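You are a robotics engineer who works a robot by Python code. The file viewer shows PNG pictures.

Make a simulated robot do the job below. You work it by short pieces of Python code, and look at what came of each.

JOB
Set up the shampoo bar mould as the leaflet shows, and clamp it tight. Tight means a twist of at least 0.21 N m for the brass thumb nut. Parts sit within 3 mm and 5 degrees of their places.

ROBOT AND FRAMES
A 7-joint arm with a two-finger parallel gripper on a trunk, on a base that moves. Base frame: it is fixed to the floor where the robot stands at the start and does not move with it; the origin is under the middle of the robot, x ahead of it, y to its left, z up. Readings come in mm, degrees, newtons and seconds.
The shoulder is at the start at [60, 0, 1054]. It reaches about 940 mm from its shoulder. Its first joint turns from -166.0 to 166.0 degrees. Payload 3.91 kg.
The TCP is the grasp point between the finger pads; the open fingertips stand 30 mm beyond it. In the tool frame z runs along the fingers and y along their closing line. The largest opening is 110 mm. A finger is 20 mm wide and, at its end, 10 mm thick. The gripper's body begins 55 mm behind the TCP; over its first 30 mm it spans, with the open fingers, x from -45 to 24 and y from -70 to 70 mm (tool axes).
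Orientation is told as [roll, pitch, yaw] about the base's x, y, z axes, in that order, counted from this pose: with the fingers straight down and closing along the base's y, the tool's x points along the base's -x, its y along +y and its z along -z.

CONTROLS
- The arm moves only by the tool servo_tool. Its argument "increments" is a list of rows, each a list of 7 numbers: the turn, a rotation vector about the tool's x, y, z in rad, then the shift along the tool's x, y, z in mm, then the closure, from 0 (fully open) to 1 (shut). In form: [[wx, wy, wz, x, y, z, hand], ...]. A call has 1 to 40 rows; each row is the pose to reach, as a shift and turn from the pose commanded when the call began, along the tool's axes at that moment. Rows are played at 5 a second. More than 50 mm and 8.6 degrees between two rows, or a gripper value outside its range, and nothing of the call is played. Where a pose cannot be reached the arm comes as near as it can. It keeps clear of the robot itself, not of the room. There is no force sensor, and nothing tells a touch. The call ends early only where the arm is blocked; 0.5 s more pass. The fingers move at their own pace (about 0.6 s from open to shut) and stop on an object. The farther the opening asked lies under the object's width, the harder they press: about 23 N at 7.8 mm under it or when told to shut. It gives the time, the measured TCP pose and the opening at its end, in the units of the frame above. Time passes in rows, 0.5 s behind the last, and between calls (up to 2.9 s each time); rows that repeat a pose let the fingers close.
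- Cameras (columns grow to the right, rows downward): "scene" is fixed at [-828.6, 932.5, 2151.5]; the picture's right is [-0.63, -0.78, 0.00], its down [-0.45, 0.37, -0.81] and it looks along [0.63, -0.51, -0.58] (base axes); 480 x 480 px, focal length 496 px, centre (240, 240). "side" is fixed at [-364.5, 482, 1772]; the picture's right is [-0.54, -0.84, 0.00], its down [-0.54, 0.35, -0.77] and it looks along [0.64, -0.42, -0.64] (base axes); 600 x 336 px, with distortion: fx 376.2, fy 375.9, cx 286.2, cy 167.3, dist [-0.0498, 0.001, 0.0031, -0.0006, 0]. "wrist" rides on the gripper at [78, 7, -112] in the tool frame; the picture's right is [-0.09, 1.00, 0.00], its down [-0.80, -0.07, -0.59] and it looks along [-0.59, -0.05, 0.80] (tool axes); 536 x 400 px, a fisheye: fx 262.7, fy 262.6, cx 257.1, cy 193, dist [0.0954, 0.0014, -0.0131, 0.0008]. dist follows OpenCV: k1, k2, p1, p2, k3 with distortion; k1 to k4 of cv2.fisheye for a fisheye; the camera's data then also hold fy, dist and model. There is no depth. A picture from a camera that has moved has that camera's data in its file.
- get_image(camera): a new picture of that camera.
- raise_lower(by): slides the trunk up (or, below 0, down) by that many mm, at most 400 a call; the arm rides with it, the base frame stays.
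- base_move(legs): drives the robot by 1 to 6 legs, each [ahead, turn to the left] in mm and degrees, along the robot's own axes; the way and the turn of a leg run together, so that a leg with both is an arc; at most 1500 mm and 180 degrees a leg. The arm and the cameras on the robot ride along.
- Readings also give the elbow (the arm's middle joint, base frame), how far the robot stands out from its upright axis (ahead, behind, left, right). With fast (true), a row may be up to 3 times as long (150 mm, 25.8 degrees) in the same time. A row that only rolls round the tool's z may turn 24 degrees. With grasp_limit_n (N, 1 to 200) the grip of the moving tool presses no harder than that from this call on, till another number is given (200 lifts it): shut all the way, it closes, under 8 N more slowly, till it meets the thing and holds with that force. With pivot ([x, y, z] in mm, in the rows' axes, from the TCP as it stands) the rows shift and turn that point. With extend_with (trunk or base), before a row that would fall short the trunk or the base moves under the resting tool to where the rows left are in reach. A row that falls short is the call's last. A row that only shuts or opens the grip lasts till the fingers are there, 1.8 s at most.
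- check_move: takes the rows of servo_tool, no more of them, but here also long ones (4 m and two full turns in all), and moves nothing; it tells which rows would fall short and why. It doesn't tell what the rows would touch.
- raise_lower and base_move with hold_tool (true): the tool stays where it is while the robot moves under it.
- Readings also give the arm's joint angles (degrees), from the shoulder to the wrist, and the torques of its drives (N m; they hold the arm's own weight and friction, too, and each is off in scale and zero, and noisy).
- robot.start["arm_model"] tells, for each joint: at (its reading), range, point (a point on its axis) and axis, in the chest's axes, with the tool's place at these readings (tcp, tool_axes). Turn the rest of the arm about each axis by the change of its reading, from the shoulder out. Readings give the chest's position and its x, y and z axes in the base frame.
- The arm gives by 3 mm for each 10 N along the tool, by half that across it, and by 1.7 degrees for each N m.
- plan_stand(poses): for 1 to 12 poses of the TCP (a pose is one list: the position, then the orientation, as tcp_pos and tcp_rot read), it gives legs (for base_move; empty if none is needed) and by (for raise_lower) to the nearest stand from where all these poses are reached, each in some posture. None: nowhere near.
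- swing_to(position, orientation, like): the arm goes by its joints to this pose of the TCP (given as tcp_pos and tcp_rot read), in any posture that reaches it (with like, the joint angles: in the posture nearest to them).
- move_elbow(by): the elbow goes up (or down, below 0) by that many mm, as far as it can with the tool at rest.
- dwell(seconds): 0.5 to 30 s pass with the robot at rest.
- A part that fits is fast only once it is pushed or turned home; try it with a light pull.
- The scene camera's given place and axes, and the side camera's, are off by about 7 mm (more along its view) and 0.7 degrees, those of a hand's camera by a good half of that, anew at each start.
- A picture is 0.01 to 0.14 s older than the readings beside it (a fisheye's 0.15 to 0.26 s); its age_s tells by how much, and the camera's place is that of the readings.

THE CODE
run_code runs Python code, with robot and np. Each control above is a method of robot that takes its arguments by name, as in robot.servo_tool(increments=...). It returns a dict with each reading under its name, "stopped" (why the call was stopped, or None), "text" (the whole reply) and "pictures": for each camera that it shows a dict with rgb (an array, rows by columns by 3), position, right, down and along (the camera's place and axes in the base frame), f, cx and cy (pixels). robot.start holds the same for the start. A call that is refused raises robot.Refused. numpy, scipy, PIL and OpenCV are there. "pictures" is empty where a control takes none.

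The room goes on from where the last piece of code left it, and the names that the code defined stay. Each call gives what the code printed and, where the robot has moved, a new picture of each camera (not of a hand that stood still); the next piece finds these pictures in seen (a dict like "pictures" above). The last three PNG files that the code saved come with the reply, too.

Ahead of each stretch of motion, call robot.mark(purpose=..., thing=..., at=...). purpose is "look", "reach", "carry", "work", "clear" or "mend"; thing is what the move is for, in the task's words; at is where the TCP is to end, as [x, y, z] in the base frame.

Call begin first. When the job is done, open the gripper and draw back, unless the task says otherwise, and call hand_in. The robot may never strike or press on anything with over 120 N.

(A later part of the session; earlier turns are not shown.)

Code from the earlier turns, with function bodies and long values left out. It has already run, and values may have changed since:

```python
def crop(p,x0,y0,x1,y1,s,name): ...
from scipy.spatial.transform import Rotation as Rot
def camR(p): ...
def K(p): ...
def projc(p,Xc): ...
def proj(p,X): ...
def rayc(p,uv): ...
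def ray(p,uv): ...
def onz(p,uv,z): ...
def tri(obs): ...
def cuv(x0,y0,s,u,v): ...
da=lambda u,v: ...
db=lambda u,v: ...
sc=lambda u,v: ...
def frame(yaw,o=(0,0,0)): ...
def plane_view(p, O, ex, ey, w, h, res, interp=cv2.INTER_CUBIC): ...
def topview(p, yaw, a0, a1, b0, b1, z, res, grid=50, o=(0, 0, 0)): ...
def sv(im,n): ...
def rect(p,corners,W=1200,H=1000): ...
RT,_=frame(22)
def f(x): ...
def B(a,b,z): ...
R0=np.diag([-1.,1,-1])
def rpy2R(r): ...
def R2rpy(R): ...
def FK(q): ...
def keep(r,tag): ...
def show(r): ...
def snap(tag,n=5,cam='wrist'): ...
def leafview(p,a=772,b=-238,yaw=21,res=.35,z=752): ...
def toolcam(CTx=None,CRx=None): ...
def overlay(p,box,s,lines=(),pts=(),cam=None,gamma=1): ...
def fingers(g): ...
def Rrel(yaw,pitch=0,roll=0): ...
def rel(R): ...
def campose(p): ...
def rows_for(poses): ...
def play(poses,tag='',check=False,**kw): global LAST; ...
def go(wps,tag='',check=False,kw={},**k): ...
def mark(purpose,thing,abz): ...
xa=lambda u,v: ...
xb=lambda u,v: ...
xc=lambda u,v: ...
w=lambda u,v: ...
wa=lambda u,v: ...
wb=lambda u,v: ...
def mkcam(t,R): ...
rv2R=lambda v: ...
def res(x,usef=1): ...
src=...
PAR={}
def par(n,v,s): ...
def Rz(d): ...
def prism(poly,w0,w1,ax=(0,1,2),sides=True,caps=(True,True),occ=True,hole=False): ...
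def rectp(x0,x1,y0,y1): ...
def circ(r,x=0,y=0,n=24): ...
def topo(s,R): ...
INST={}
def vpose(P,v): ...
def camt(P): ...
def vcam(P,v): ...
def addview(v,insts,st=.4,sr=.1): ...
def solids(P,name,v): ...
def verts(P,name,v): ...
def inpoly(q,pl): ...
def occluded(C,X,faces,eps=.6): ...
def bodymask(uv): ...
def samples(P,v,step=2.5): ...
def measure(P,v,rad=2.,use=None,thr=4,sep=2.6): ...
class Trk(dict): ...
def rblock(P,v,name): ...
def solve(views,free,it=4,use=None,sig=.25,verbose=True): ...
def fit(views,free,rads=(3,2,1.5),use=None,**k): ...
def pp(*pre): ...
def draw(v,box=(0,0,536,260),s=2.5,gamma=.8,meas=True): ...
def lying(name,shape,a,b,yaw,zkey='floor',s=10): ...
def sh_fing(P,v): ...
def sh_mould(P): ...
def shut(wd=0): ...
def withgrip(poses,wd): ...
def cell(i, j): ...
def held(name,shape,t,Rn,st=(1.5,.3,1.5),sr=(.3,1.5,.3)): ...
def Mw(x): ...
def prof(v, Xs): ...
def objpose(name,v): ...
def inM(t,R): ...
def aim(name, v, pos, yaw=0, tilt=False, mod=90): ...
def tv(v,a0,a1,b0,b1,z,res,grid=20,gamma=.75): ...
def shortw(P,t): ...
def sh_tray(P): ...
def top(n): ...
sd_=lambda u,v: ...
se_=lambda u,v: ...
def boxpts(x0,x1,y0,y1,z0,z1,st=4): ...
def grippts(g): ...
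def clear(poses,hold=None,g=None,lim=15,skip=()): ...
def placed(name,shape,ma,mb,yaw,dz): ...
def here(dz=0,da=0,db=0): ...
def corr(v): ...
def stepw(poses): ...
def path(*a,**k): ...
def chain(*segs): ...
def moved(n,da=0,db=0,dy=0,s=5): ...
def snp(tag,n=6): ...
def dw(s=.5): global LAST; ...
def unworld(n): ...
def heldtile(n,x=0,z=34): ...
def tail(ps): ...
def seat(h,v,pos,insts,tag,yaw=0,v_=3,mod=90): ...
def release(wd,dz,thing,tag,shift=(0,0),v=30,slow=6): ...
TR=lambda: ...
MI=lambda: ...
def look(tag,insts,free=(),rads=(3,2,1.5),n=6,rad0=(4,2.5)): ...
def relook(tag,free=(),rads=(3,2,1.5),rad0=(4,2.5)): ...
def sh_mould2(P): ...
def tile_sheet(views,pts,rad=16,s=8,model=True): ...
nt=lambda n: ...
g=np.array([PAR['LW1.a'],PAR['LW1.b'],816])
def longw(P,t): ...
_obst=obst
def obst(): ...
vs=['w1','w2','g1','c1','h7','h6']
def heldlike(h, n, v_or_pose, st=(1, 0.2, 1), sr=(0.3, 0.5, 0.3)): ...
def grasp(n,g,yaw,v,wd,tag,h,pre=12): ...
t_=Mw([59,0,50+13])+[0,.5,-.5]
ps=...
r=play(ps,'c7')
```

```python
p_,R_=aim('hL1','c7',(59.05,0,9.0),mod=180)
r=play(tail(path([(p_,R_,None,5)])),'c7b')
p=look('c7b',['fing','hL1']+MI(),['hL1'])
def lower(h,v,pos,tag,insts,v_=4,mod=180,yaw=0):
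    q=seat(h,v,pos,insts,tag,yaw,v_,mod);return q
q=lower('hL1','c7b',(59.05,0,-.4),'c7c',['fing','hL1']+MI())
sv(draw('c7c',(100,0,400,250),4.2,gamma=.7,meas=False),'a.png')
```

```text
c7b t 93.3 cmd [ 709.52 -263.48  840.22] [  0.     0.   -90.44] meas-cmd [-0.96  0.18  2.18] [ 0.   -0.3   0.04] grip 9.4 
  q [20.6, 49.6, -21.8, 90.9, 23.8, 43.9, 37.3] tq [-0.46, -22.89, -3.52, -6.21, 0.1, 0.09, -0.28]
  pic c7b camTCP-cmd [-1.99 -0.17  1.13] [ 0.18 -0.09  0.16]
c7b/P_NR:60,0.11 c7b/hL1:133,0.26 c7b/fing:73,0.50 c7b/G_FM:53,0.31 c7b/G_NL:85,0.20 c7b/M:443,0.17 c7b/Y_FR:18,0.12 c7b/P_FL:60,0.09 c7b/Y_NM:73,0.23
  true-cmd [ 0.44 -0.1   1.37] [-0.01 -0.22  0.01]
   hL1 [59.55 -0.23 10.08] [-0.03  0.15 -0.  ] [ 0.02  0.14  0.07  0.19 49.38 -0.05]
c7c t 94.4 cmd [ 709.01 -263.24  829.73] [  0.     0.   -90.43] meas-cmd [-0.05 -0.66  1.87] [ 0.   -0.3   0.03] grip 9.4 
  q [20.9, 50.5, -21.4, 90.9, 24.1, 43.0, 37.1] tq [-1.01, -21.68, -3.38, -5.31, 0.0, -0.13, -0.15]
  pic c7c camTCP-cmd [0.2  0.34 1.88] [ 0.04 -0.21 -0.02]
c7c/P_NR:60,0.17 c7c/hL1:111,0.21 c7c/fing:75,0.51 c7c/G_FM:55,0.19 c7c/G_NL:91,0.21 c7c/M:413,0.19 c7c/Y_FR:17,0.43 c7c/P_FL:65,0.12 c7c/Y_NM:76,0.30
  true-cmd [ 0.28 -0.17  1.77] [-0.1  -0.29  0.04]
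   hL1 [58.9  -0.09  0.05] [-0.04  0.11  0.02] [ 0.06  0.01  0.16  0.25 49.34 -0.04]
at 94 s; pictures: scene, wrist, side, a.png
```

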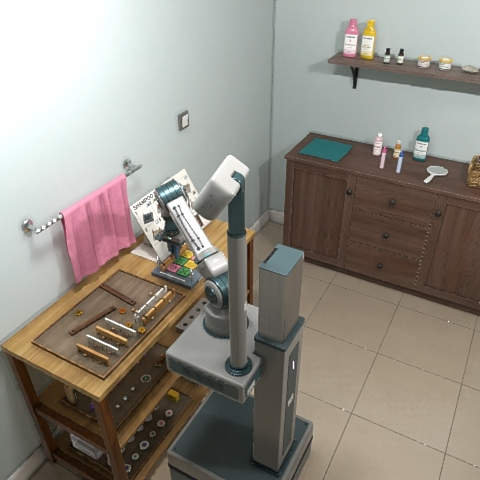

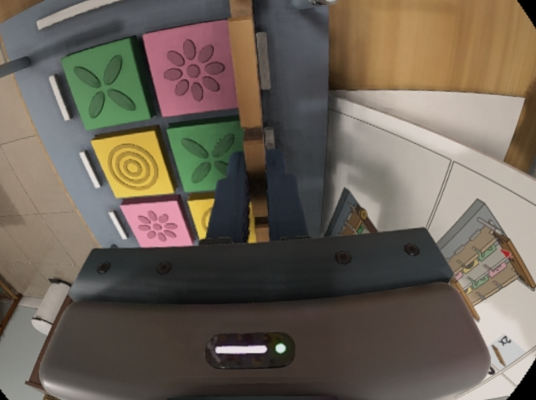

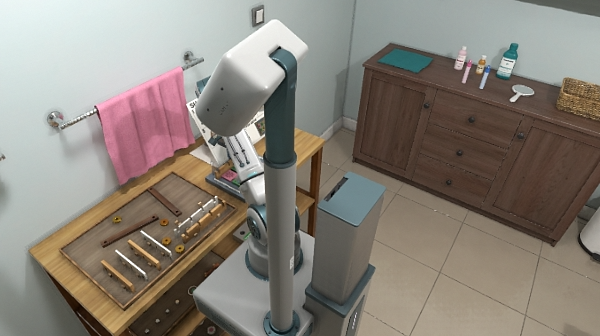

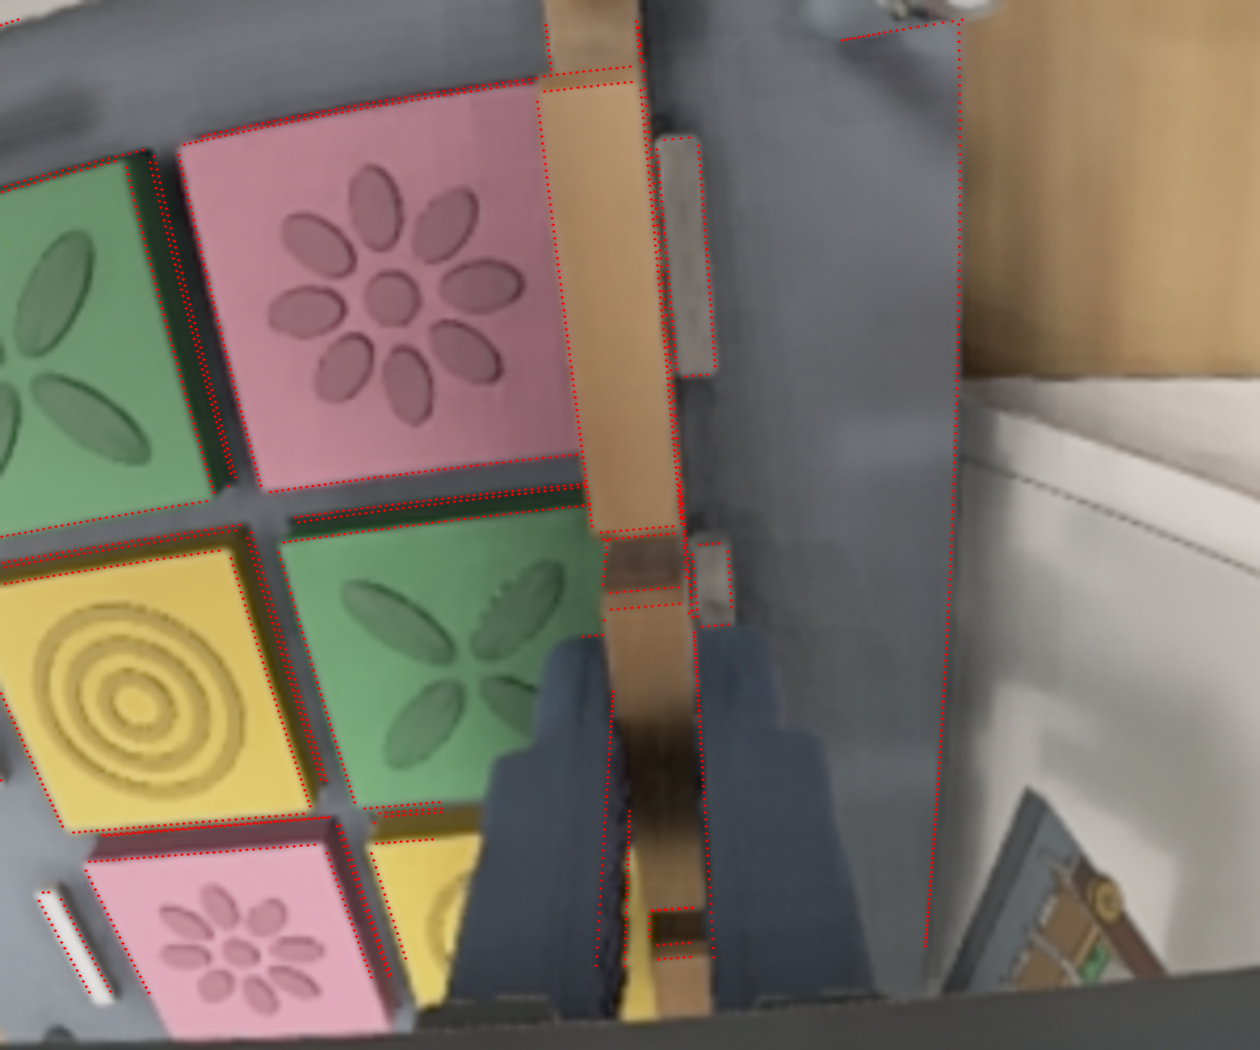

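```python
placed('L_F','LW',58.9,-.1,0,0);par('L_F.z',0,.5)
r=release(22,38,'long wall','r7',slow=22);p=look('r7',['fing']+MI(),['L_F'],rads=(1.5,1.5))
g=np.array([PAR['LW2.a'],PAR['LW2.b'],816])
mark('reach','long wall',g)
ps=tail(path([((670,-170,872),-90.5,22,40),((600,5,864),-90.5,26,40),(g+[0,0,28],-90.5,26,18)]));clear(ps)
r=play(ps,'h8');dw()
p=look('h8',['fing']+TR(),['LD1','LW2'])
sv(draw('h8',(50,0,450,260),3.3,gamma=.7,meas=False),'b.png')
```

```text
r7 t 96.1 cmd [ 709.01 -263.24  867.73] [  0.     0.   -90.43] meas-cmd [-0.96  0.03 -0.23] [ 0.   -0.3   0.03] grip 22.5 
  q [19.9, 46.9, -22.8, 90.9, 22.7, 46.5, 38.2] tq [-0.62, -22.79, -4.13, -6.03, -0.04, 0.14, -0.21]
  pic r7 camTCP-cmd [0.74 1.22 0.34] [ 0.21 -0.27  0.  ]
r7/P_NR:69,0.12 r7/fing:79,0.33 r7/L_F:209,0.20 r7/G_FM:53,0.21 r7/G_NL:77,0.19 r7/M:443,0.15 r7/Y_FR:16,0.14 r7/P_FL:54,0.09 r7/Y_NM:67,0.19
  true-cmd [ 0.03 -0.53 -1.06] [ 0.06 -0.3  -0.07]
   L_F [58.89 -0.15  0.18] [ 0.    0.   -0.16] [ 709.36 -263.66   -0.53    0.18]
clearance (12 rows): hand-LW2 11.3@12
h8 t 98.7 cmd [585.82  25.68 844.  ] [  0.    0.  -90.5] meas-cmd [-0.37  0.52 -0.2 ] [ 0.  -0.2  0.1] grip 26.2 
  q [-9.8, 28.1, -18.4, 137.1, 28.4, 17.9, 56.2] tq [-0.79, -13.89, -1.94, -3.17, 0.14, 0.05, -0.27]
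dwell t 99.2 meas-cmd [-0.28  0.48 -0.3 ] [ 0.1 -0.1  0. ] grip 26.2 tq [-0.89, -14.88, -2.39, -2.83, -0.01, 0.13, -0.29]
  pic h8 camTCP-cmd [0.5  0.14 0.04] [ 0.15 -0.02  0.14]
h8/nut1:53,0.26 h8/LD1:194,0.15 h8/LW2:167,0.17 h8/T:158,0.19 h8/fing:103,0.33 h8/bar1:126,0.16 h8/bar2:47,0.12
  true-cmd [ 0.26  0.43 -0.56] [ 0.12 -0.22  0.03]
   LD1 [-26.61 288.54 -16.19] [ 0.    0.   -0.16] [625.77  25.58  -0.54]
   LW2 [-66.56 288.66 -16.19] [ 0.    0.   -0.25] [585.82  25.97  -0.63]
at 99 s; pictures: scene, wrist, side, b.png
```

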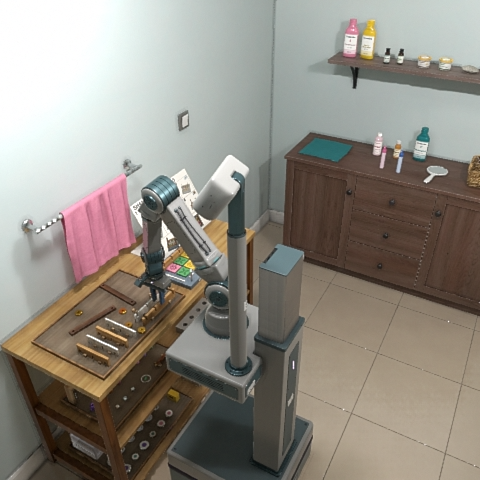

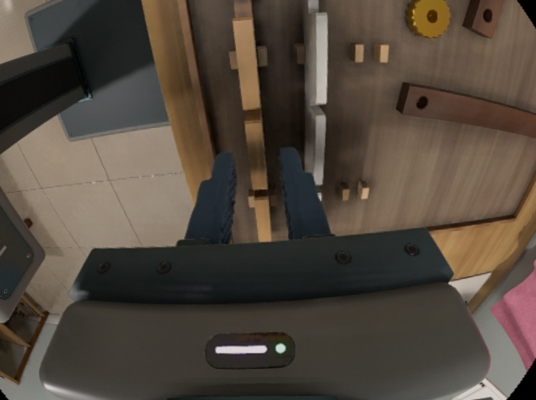

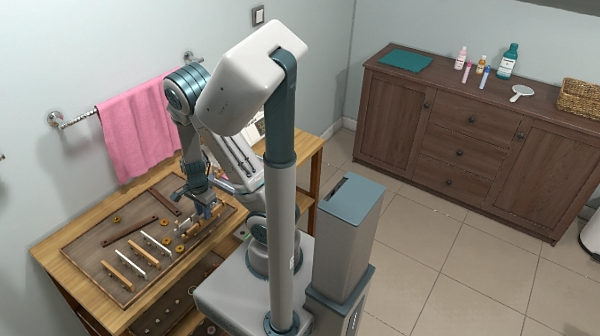

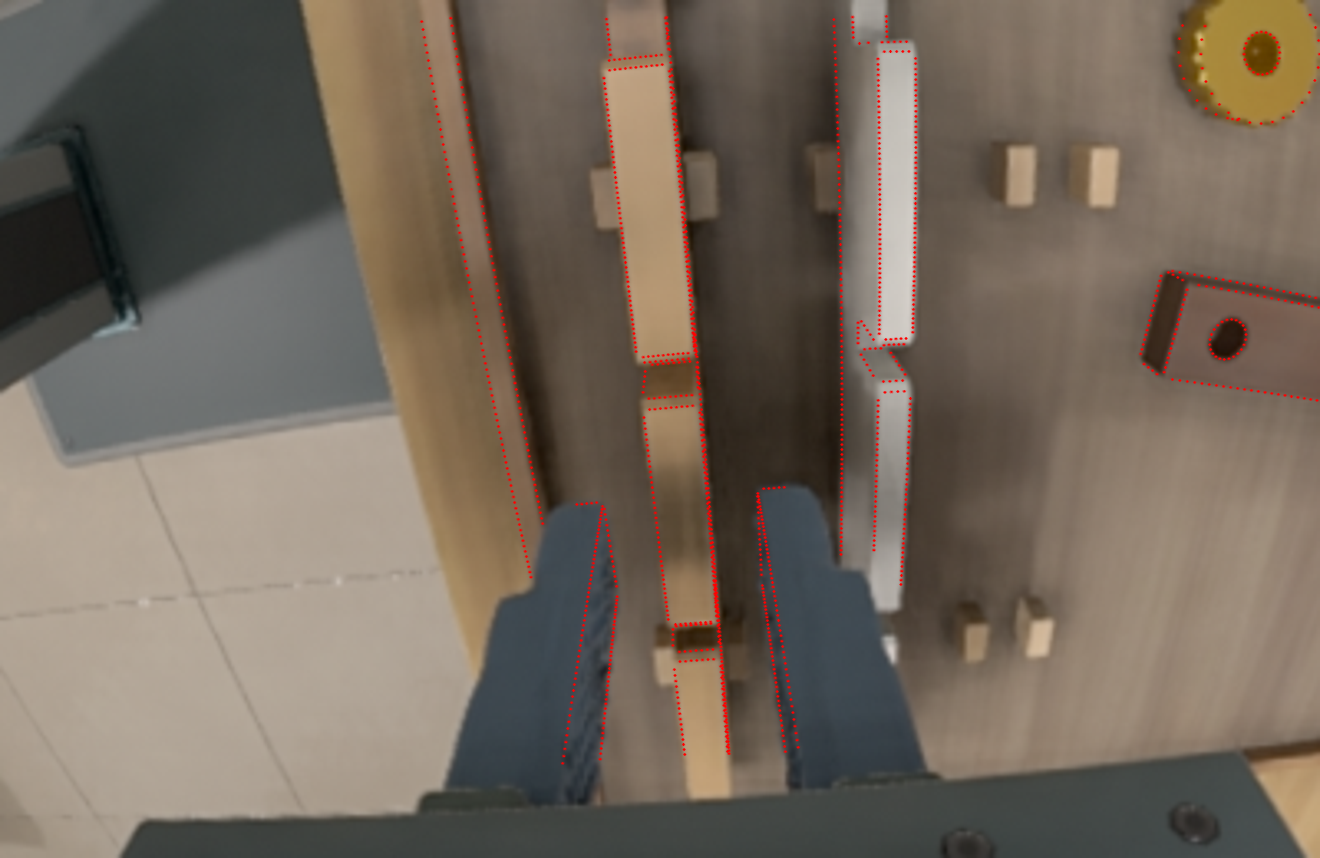

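```python
r=grasp('LW2',(PAR['LW2.a'],PAR['LW2.b'],816),-90+PAR['LW2.yaw'],'h8',26,'g8','hL2')
assert 7<r['grip_width']<11
t_=Mw([-59,0,50+10.5])+[-.1,.2,-.9]
mark('carry','long wall',t_-[0,0,11])
ps=tail(path([(here(16),None,None,14),(here(54),None,None,30),((612,-100,870),-90.4,None,42),((612,-205,868),-90.4,None,42),(t_+[2,4,18],-90.4,None,30),(t_,-90.4,None,8)]));clear(ps,'hL2',9)
r=play(ps,'c8');dw()
p=look('c8',['fing','hL2']+MI(),['hL2'])
sv(draw('c8',(100,0,400,250),4.2,gamma=.7,meas=False),'a.png')
```

```text
clearance (5 rows): hand-LW2 7.7@3; hand-LD1 10.5@4
g8 t 100.8 cmd [585.56  25.54 816.56] [  0.     0.   -90.65] meas-cmd [-1.35  0.29  0.54] [-0.   -0.2   0.05] grip 9.4 
  q [-5.1, 32.4, -13.3, 136.9, 31.6, 13.3, 53.0] tq [-0.65, -15.16, -1.89, -1.78, 0.16, 0.03, -0.36]
hL2 [ 0.    0.   50.07] 90.00000000000003
clearance (15 rows): part-Y_NM 1.4@15; part-P_NR 1.9@15; part-G_NL 2.1@15; part-fence 4.9@15; part-floor 7.2@1; part-base 9.5@15; part-LD1 13.1@9
c8 t 103.9 cmd [ 591.37 -262.53  841.72] [  0.    0.  -90.4] meas-cmd [-0.54 -1.2   1.78] [ 0.  -0.1 -0.2] grip 9.4 
  q [27.3, 40.0, -20.9, 111.2, 24.8, 33.0, 25.4] tq [-0.66, -20.18, -3.29, -4.24, 0.11, 0.05, -0.32]
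dwell t 104.4 meas-cmd [-0.37 -1.05  1.88] [ 0.  -0.1 -0.2] grip 9.4 tq [-0.49, -20.0, -3.15, -4.51, 0.0, 0.11, -0.25]
  pic c8 camTCP-cmd [-0.7   0.58 -0.32] [-0.04  0.03 -0.03]
c8/P_NR:29,0.28 c8/hL2:106,0.19 c8/fing:76,0.54 c8/L_F:229,0.17 c8/G_FM:79,0.20 c8/G_NL:84,0.27 c8/M:296,0.34 c8/Y_FR:58,0.30 c8/P_FL:120,0.22 c8/Y_NM:56,0.13
  true-cmd [-0.11 -0.5   0.4 ] [ 0.04 -0.1  -0.07]
   hL2 [-59.05   0.14  10.25] [-0.04 -0.01 -0.06] [ 0.53  0.03  0.13  0.06 49.76 -0.04]
at 104 s; pictures: scene, wrist, side, a.png
```

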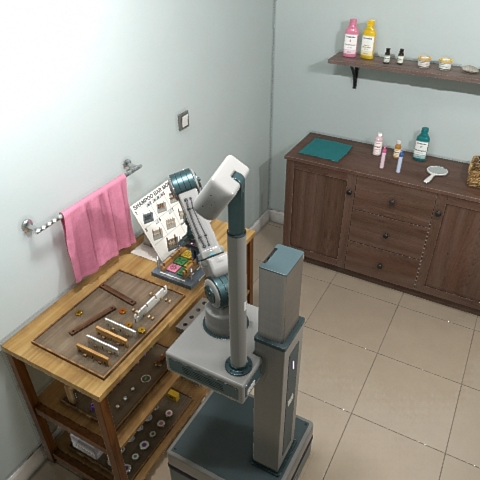

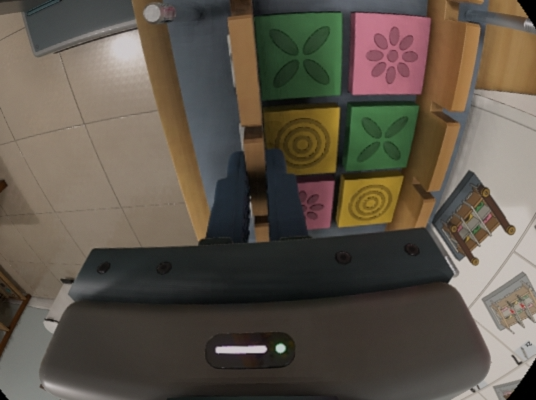

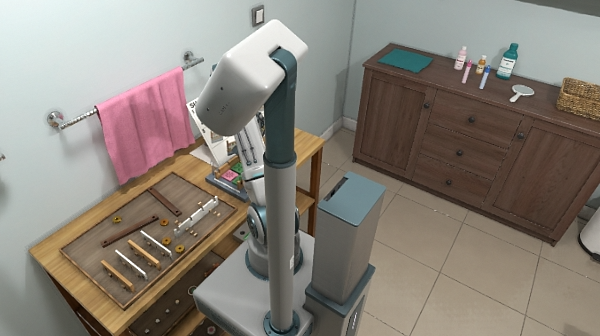

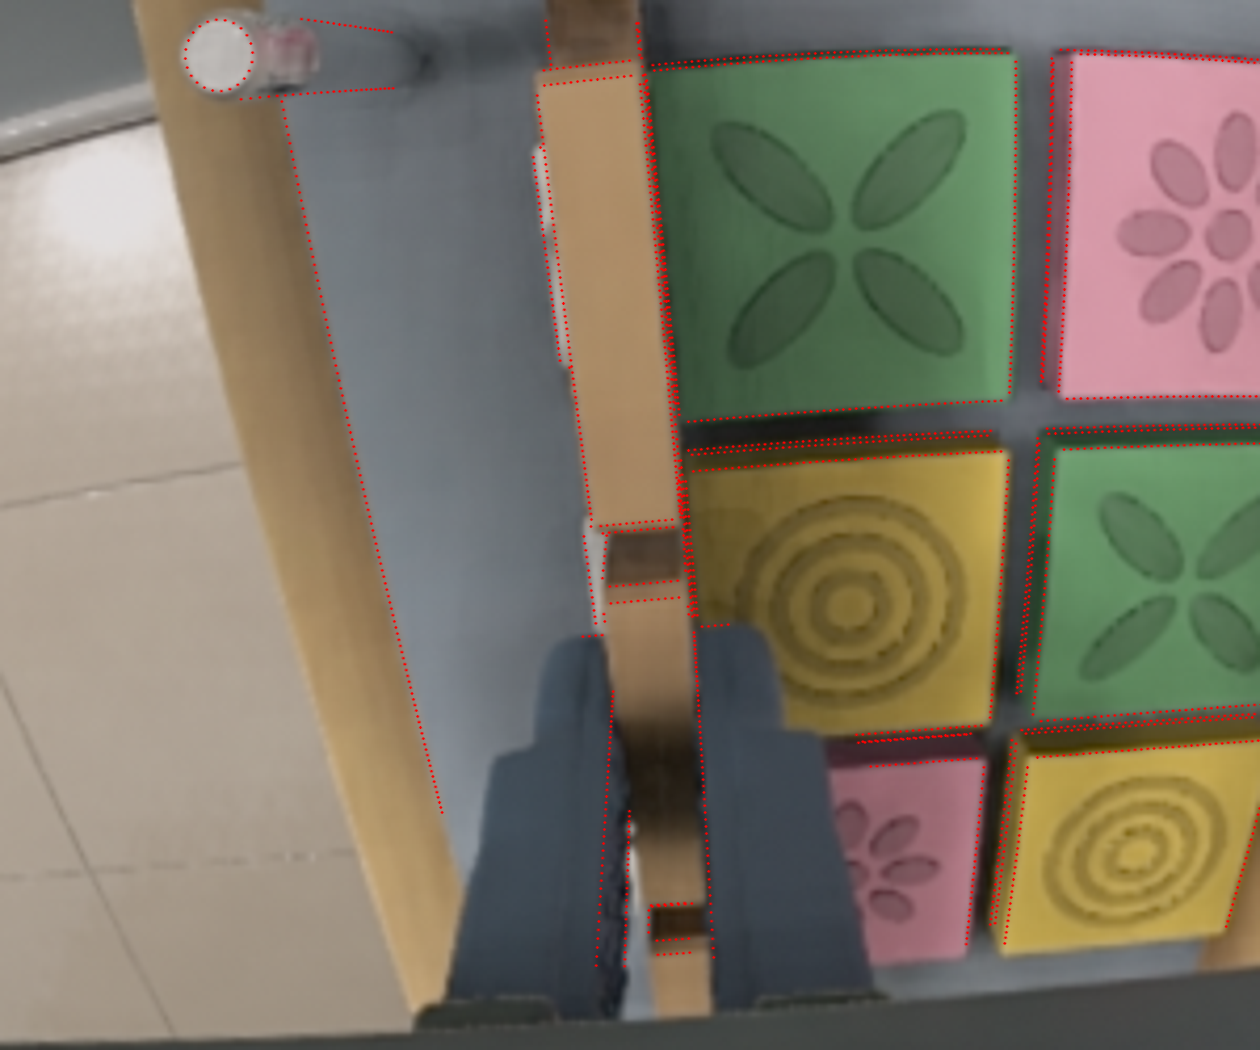

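```python
q=lower('hL2','c8',(-59.05,0,-.9),'c8c',['fing','hL2']+MI())
if q[2]<.7:
    placed('L_N','LW',q[0],q[1],0,0);par('L_N.z',0,.5)
    r=release(22,38,'long wall','r8',slow=22);p=look('r8',['fing']+MI(),['L_N','L_F'],rads=(1.5,1.5))
    g=np.array([PAR['LD1.a'],PAR['LD1.b'],816])
    mark('reach','long divider',g)
    ps=tail(path([((618,-215,874),-90.5,22,36),((622,0,866),-90.5,22,40),(g+[0,0,28],-90.5,22,18)]));clear(ps)
    r=play(ps,'h9');dw()
    p=look('h9',['fing']+TR(),['LD1'])
    sv(draw('r8',(50,0,450,260),3.3,gamma=.7,meas=False),'a.png')
```

```text
c8c t 105.5 cmd [ 591.37 -262.67  830.58] [  0.     0.   -90.34] meas-cmd [-2.05 -1.31  1.62] [ 0.1  -0.1  -0.16] grip 9.4 
  q [27.8, 41.2, -20.2, 111.1, 25.4, 31.9, 24.9] tq [-1.39, -17.79, -3.1, -3.67, 0.03, -0.11, -0.16]
  pic c8c camTCP-cmd [-1.18  0.27  0.77] [ 0.06 -0.01 -0.07]
c8c/P_NR:28,0.29 c8c/hL2:139,0.20 c8c/fing:74,0.51 c8c/L_F:169,0.24 c8c/G_FM:81,0.19 c8c/G_NL:101,0.25 c8c/M:210,0.25 c8c/Y_FR:52,0.22 c8c/P_FL:127,0.18 c8c/Y_NM:58,0.21
  true-cmd [ 0.37 -0.38  1.63] [-0.01 -0.1  -0.07]
   hL2 [-58.68   0.07   0.29] [-0.11  0.22  0.05] [ 0.48  0.21  0.05 -0.01 49.8  -0.09]
r8 t 107.2 cmd [ 591.37 -262.67  868.58] [  0.     0.   -90.34] meas-cmd [-0.76  0.54 -0.08] [ 0.1  -0.2  -0.16] grip 22.1 
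  q [25.8, 37.0, -22.7, 111.2, 23.1, 36.1, 26.8] tq [-0.83, -18.4, -3.47, -4.99, 0.02, 0.21, -0.22]
  pic r8 camTCP-cmd [-0.96  1.12  0.12] [ 0.11  0.02 -0.13]
r8/P_NR:50,0.31 r8/L_N:209,0.16 r8/fing:77,0.29 r8/L_F:222,0.10 r8/G_FM:80,0.15 r8/G_NL:67,0.16 r8/M:354,0.21 r8/Y_FR:61,0.22 r8/P_FL:106,0.12 r8/Y_NM:72,0.24
  true-cmd [ 0.03  0.28 -1.07] [ 0.12 -0.27 -0.08]
   L_N [-58.58   0.15   0.03] [ 0.    0.   -0.17] [ 591.89 -262.58   -0.55    0.03]
   L_F [58.76 -0.16  0.12] [ 0.    0.   -0.02] [ 709.22 -263.68   -0.4     0.12]
clearance (11 rows): hand-LD1 11.3@11
h9 t 109.7 cmd [625.77  25.58 844.  ] [  0.    0.  -90.5] meas-cmd [-0.74 -0.17  0.  ] [ 0.  -0.2  0. ] grip 22.1 
  q [-11.5, 31.4, -20.2, 129.8, 27.3, 22.6, 58.6] tq [-0.08, -15.79, -2.21, -3.5, 0.13, 0.1, -0.3]
dwell t 110.2 meas-cmd [-0.72 -0.4   0.1 ] [ 0.  -0.1  0. ] grip 22.1 tq [-0.76, -16.12, -2.36, -3.05, 0.06, 0.05, -0.24]
  pic h9 camTCP-cmd [-0.69  0.04  0.99] [ 0.16 -0.05  0.12]
h9/nut1:44,0.36 h9/LD1:112,0.14 h9/T:239,0.19 h9/fing:69,0.28 h9/bar1:252,0.14 h9/bar2:32,0.29
  true-cmd [ 0.61 -0.02 -0.14] [ 0.05 -0.13  0.  ]
   LD1 [-26.79 288.57 -16.19] [ 0.    0.   -0.31] [625.58  25.62  -0.69]
at 110 s; pictures: scene, wrist, side, a.png
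```

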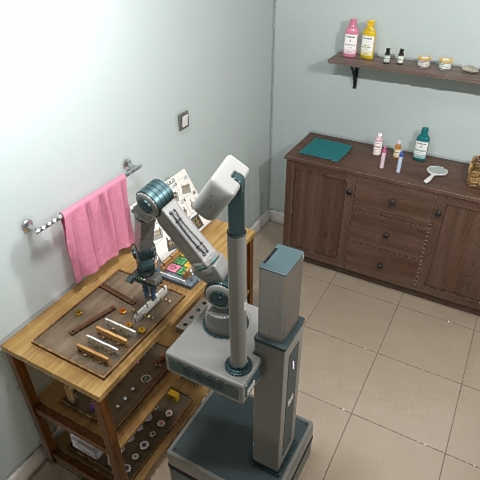

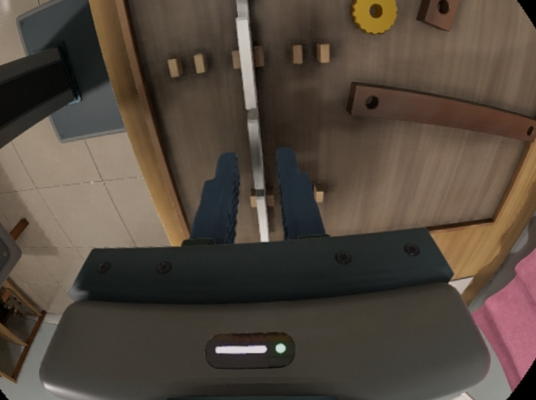

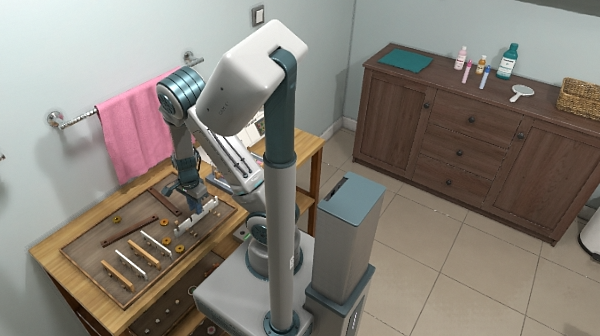

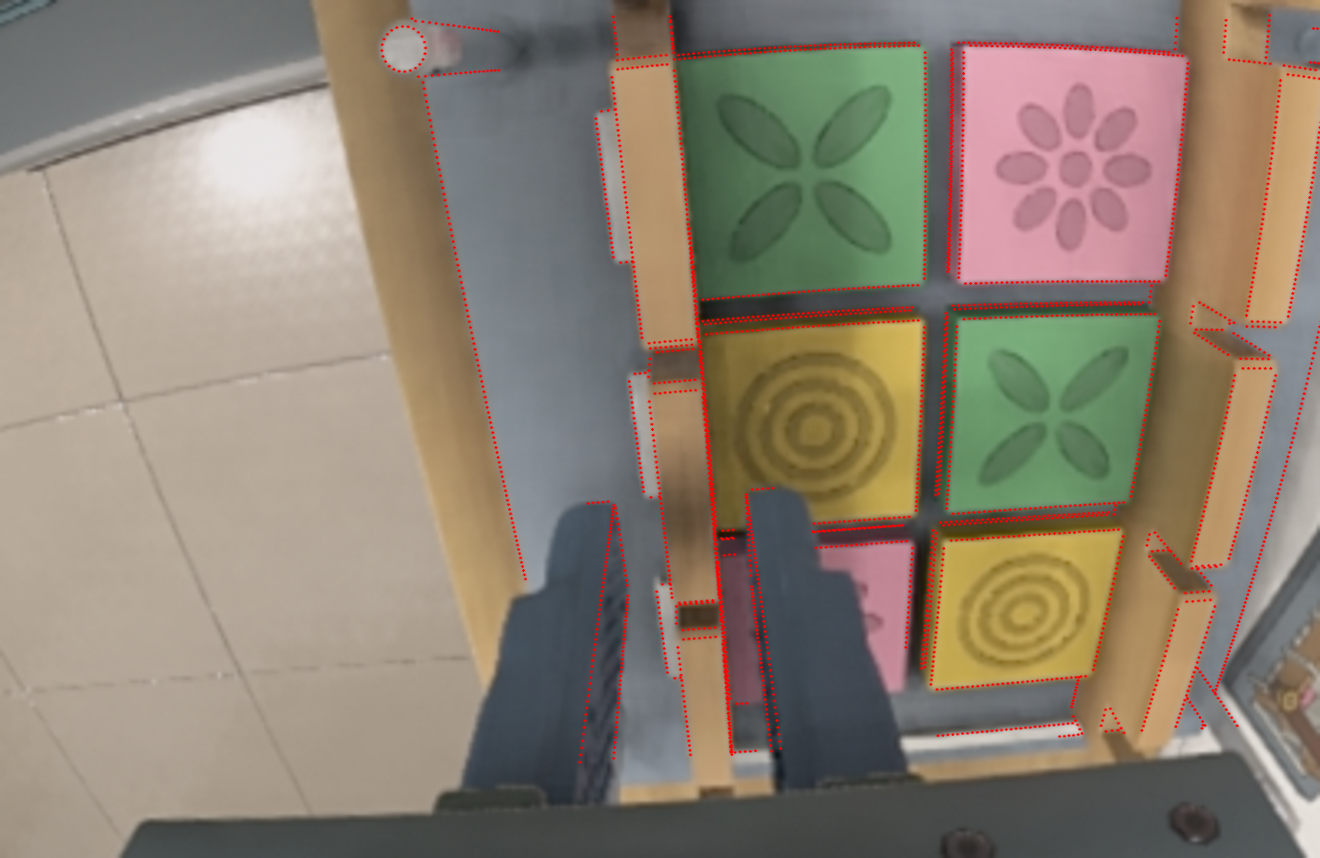

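```python
r=grasp('LD1',(PAR['LD1.a'],PAR['LD1.b'],816),-90.55,'h9',22,'g9','hLD')
assert 3<r['grip_width']<7
t_=Mw([0,0,50+10.5])+[-.2,.3,-.7]
mark('carry','long divider',t_-[0,0,11])
ps=tail(path([(here(16),None,None,14),(here(52,4,-8),None,None,30),((650,-80,870),-90.4,None,42),(t_+[0,10,22],-90.4,None,38),(t_,-90.4,None,9)]));clear(ps,'hLD',6)
r=play(ps,'c9');dw()
p=look('c9',['fing','hLD']+MI(),['hLD'])
sv(draw('c9',(100,0,400,250),4.2,gamma=.7,meas=False),'a.png')
```

```text
clearance (5 rows): hand-LD1 7.4@3
g9 t 112.3 cmd [624.97  25.64 816.14] [  0.     0.   -90.55] meas-cmd [-1.56 -0.23  1.46] [ 0.   -0.2   0.05] grip 5.4 
  q [-8.1, 35.2, -16.2, 129.8, 30.1, 18.4, 56.0] tq [-1.21, -16.69, -2.36, -2.51, -0.06, 0.07, -0.21]
hLD [ 0.    0.   50.07] 89.86133162286436
clearance (15 rows): part-Y_NM 1.5@15; part-G_FM 2.0@15; part-P_NR 2.1@15; part-P_FL 2.2@15; part-Y_FR 2.4@15; part-G_NL 2.4@15; part-fence 5.1@15; part-floor 6.7@1; part-base 9.7@15
c9 t 115.6 cmd [ 650.27 -262.82  841.92] [  0.    0.  -90.4] meas-cmd [-0.59 -0.2   1.28] [ 0.  -0.1 -0.1] grip 5.4 
  q [23.3, 44.5, -21.5, 101.7, 24.3, 38.3, 31.6] tq [-0.5, -21.57, -3.17, -4.98, 0.01, -0.01, -0.31]
dwell t 116.1 meas-cmd [-0.61  0.02  1.38] [ 0.  -0.1 -0.1] grip 5.4 tq [-1.15, -21.87, -3.61, -5.01, 0.07, 0.13, -0.29]
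  pic c9 camTCP-cmd [0.37 0.24 0.99] [ 0.13 -0.07  0.03]
c9/P_NR:25,0.15 c9/L_N:249,0.19 c9/fing:76,0.44 c9/L_F:227,0.19 c9/G_FM:67,0.34 c9/G_NL:56,0.25 c9/M:296,0.15 c9/Y_FR:29,0.31 c9/hLD:142,0.12 c9/P_FL:81,0.24 c9/Y_NM:49,0.25
  true-cmd [ 0.67 -0.33 -0.38] [-0.04 -0.11 -0.05]
   hLD [ 0.55 -0.04  9.71] [ 0.01 -0.29 -0.09] [ 0.08 -0.32  0.11  0.12 49.71  0.02]
at 116 s; pictures: scene, wrist, side, a.png
```

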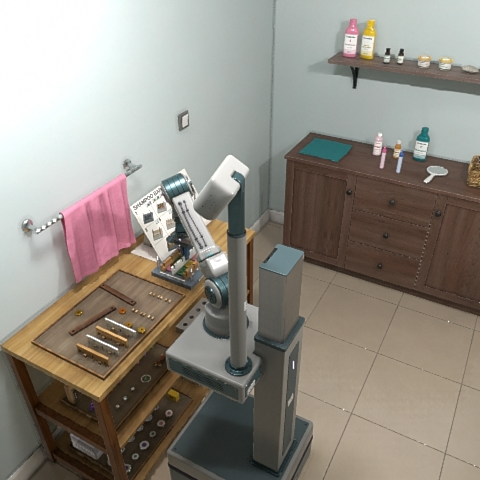

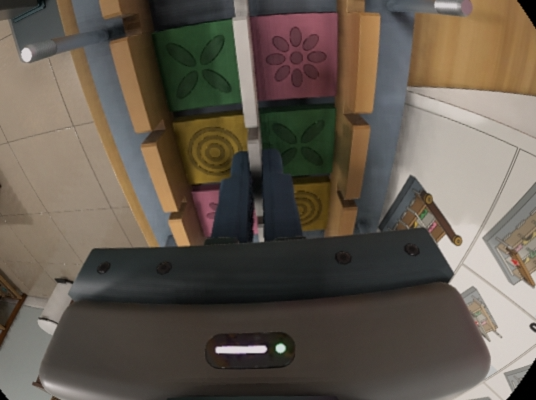

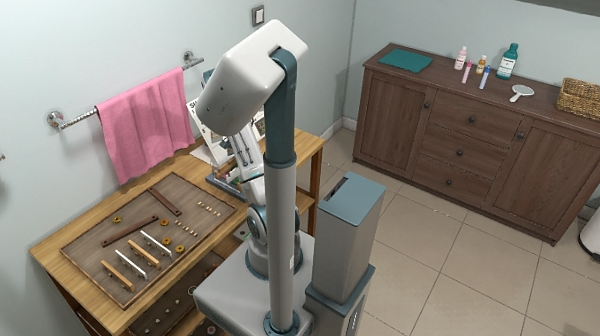

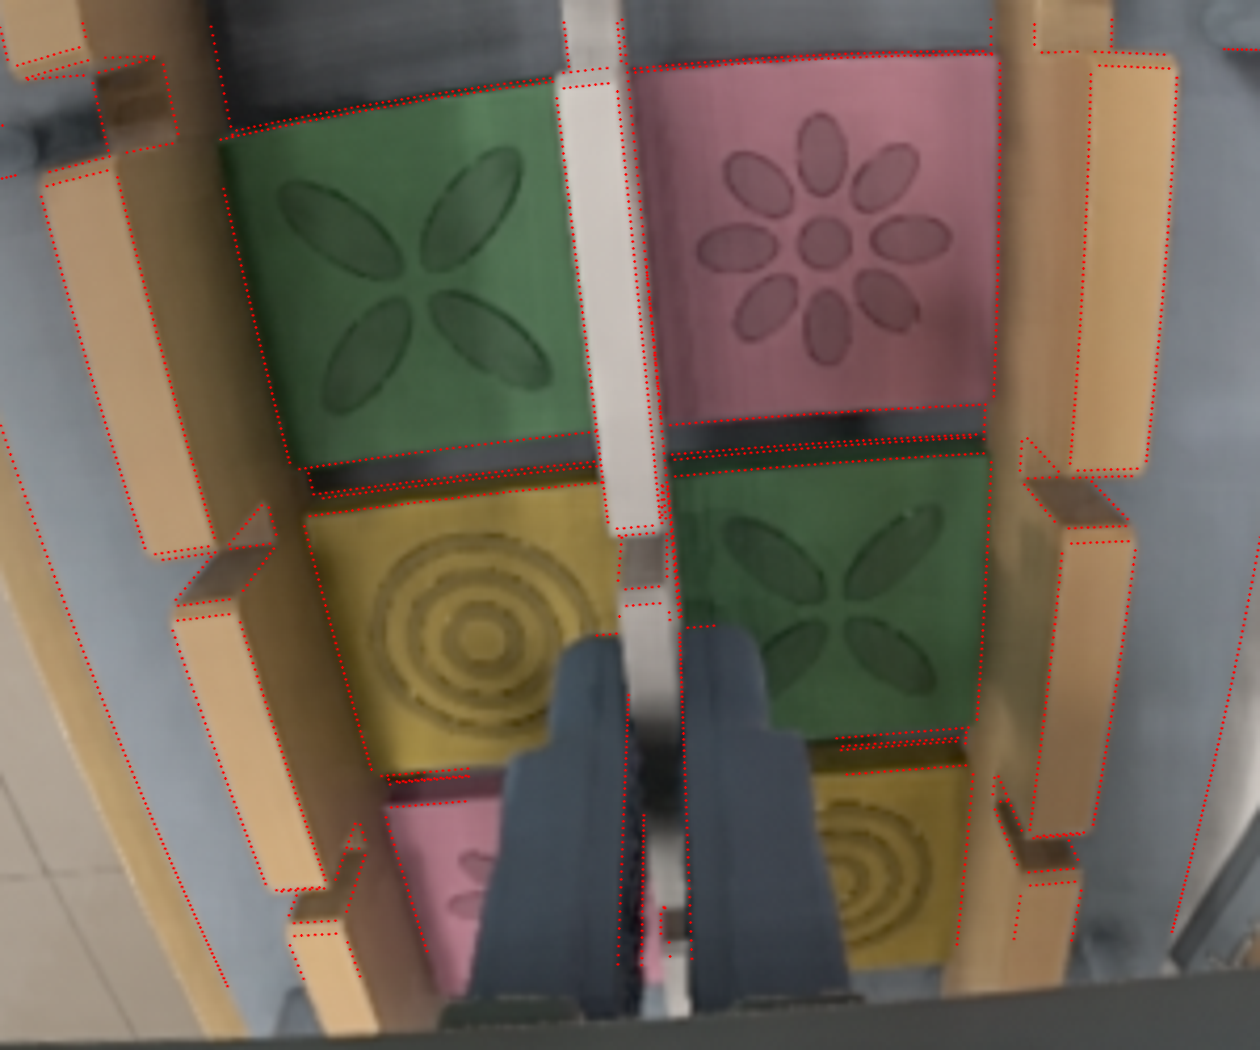

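```python
q=lower('hLD','c9',(0.05,0,-1.2),'c9c',['fing','hLD']+MI())
sv(draw('c9c',(100,0,400,250),4.2,gamma=.7,meas=False),'a.png')
```

```text
c9c t 117.2 cmd [ 649.76 -262.78  831.01] [  0.     0.   -90.31] meas-cmd [-0.29  0.05  2.19] [ 0.   -0.2  -0.19] grip 5.4 
  q [23.7, 45.5, -21.0, 101.8, 24.8, 37.2, 31.2] tq [-0.51, -21.55, -3.08, -4.0, 0.12, 0.2, -0.24]
  pic c9c camTCP-cmd [0.7  0.8  2.05] [ 0.13 -0.18 -0.04]
c9c/P_NR:24,0.15 c9c/L_N:257,0.20 c9c/fing:76,0.46 c9c/L_F:238,0.20 c9c/G_FM:66,0.51 c9c/G_NL:62,0.32 c9c/M:348,0.23 c9c/Y_FR:26,0.76 c9c/hLD:82,0.12 c9c/P_FL:100,0.45 c9c/Y_NM:52,0.22
  true-cmd [0.63 0.12 1.4 ] [-0.05 -0.14 -0.16]
   hLD [-0.13  0.37  0.55] [-0.08 -0.09 -0.09] [ 0.02 -0.14 -0.01  0.05 49.74  0.  ]
at 117 s; pictures: scene, wrist, side, a.png
```

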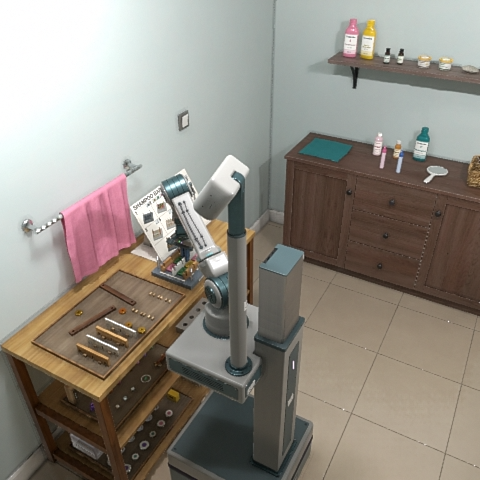

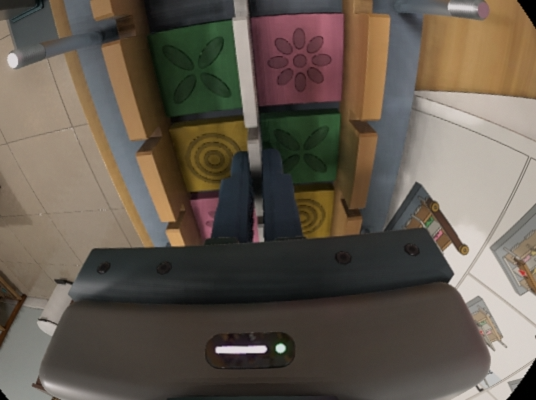

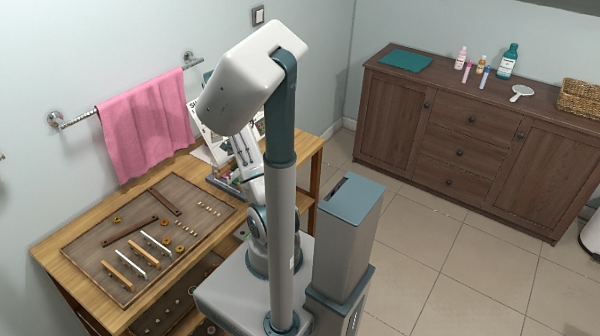

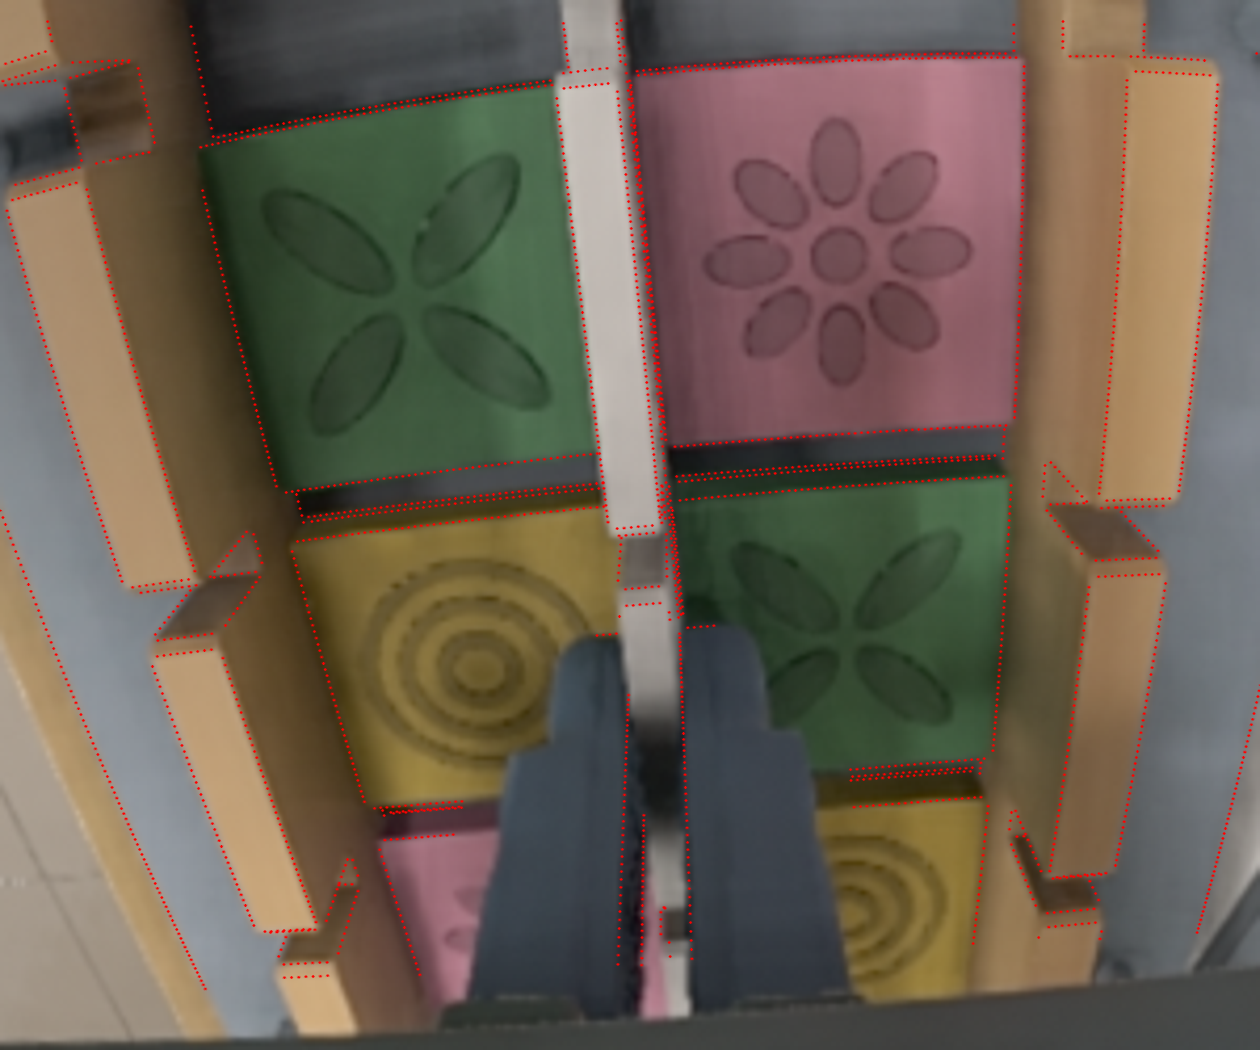

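```python
placed('L_M','LD',-.1,.3,0,0);par('L_M.z',0,.5)
r=release(18,38,'long divider','r9',slow=22);dw();p=look('r9',['fing']+MI(),['L_M','L_N','L_F'],rads=(1.5,1.5))
def onpart(n,x,z): return np.array([PAR[n+'.a'],PAR[n+'.b'],z])+Rz(PAR[n+'.yaw'])@[x,0,0]
g=onpart('SW1',-29.5,816)
mark('reach','end wall',g)
ps=tail(path([((650,-150,874),-80,22,40),((618,225,866),-.5,26,42),(g+[0,0,28],-.5,26,18)]));clear(ps)
r=play(ps,'h10');dw()
p=look('h10',['fing']+TR(),['SW1','SD1','SD2','SW2','nut3','nut4'])
sv(draw('r9',(50,0,450,260),3.3,gamma=.7,meas=False),'a.png');sv(draw('h10',(50,0,450,260),3.3,gamma=.7,meas=False),'b.png')
```

```text
r9 t 119.0 cmd [ 649.76 -262.78  869.01] [  0.     0.   -90.31] meas-cmd [-1.57  0.89  1.39] [ 0.1  -0.2  -0.29] grip 18.4 
  q [22.2, 41.5, -22.9, 101.8, 22.9, 41.2, 32.7] tq [-1.27, -21.1, -3.58, -5.06, 0.01, 0.2, -0.28]
dwell t 119.5 meas-cmd [-1.4   1.04  1.39] [ 0.1  -0.2  -0.19] grip 18.4 tq [-0.71, -20.21, -3.08, -4.91, 0.05, 0.1, -0.2]
  pic r9 camTCP-cmd [-0.24  0.68  1.24] [ 0.15 -0.1  -0.12]
r9/P_NR:29,0.18 r9/L_N:205,0.12 r9/fing:61,0.48 r9/L_F:202,0.15 r9/L_M:176,0.19 r9/G_FM:69,0.47 r9/G_NL:38,0.23 r9/M:341,0.23 r9/Y_FR:29,0.56 r9/P_FL:82,0.22 r9/Y_NM:49,0.29
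  true-cmd [1.12 0.22 1.13] [ 0.   -0.13 -0.15]
   L_M [0.22 0.18 0.28] [ 0.    0.   -0.06] [ 650.68 -262.95   -0.44    0.28]
   L_N [-58.47   0.08   0.06] [ 0.    0.   -0.12] [ 592.   -262.66   -0.5     0.06]
   L_F [59.02 -0.09  0.31] [ 0.   0.  -0.1] [ 709.48 -263.6    -0.48    0.31]
clearance (18 rows): hand-SW1 11.3@18
h10 t 123.3 cmd [613.24 245.9  844.  ] [ 0.   0.  -0.5] meas-cmd [-1.16  0.23  0.3 ] [-0.3 -0.2 -0.3] grip 26.2 
  q [-28.1, 31.7, -1.8, 125.1, 1.5, 23.2, 25.6] tq [-0.14, -17.47, -0.44, -3.35, 0.11, -0.01, -0.26]
dwell t 123.8 meas-cmd [-1.    0.38  0.2 ] [-0.2 -0.2 -0.3] grip 26.2 tq [-0.26, -16.85, -0.75, -3.56, 0.03, 0.11, -0.25]
  pic h10 camTCP-cmd [-0.44 -0.33  0.84] [-0.18 -0.06 -0.26]
h10/nut1:23,0.20 h10/SW2:207,0.16 h10/T:253,0.19 h10/fing:102,0.61 h10/SD2:134,0.14 h10/bar1:22,0.21 h10/SW1:87,0.29 h10/nut4:65,0.28 h10/SD1:117,0.11 h10/nut3:66,0.17
  true-cmd [-0.09 -0.18  0.81] [-0.28  0.04 -0.3 ]
   SW1 [-10.81 508.72 -16.19] [ 0.    0.   -0.03] [643.03 245.66  -0.41]
   SD1 [-10.74 458.26 -16.19] [ 0.    0.   -0.14] [642.76 195.2   -0.52]
   SD2 [-10.55 558.77 -16.19] [ 0.    0.   -0.12] [643.62 295.7   -0.5 ]
   SW2 [-10.39 608.91 -16.19] [ 0.    0.   -0.29] [644.11 345.84  -0.67]
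   nut3 [-17.59 423.41 -16.19] [0.   0.   0.38] [635.68 160.4    0.  ]
   nut4 [-78.88 419.51 -16.19] [0.   0.   0.38] [574.37 156.9   -0.  ]
at 124 s; pictures: scene, wrist, side, a.png, b.png
```

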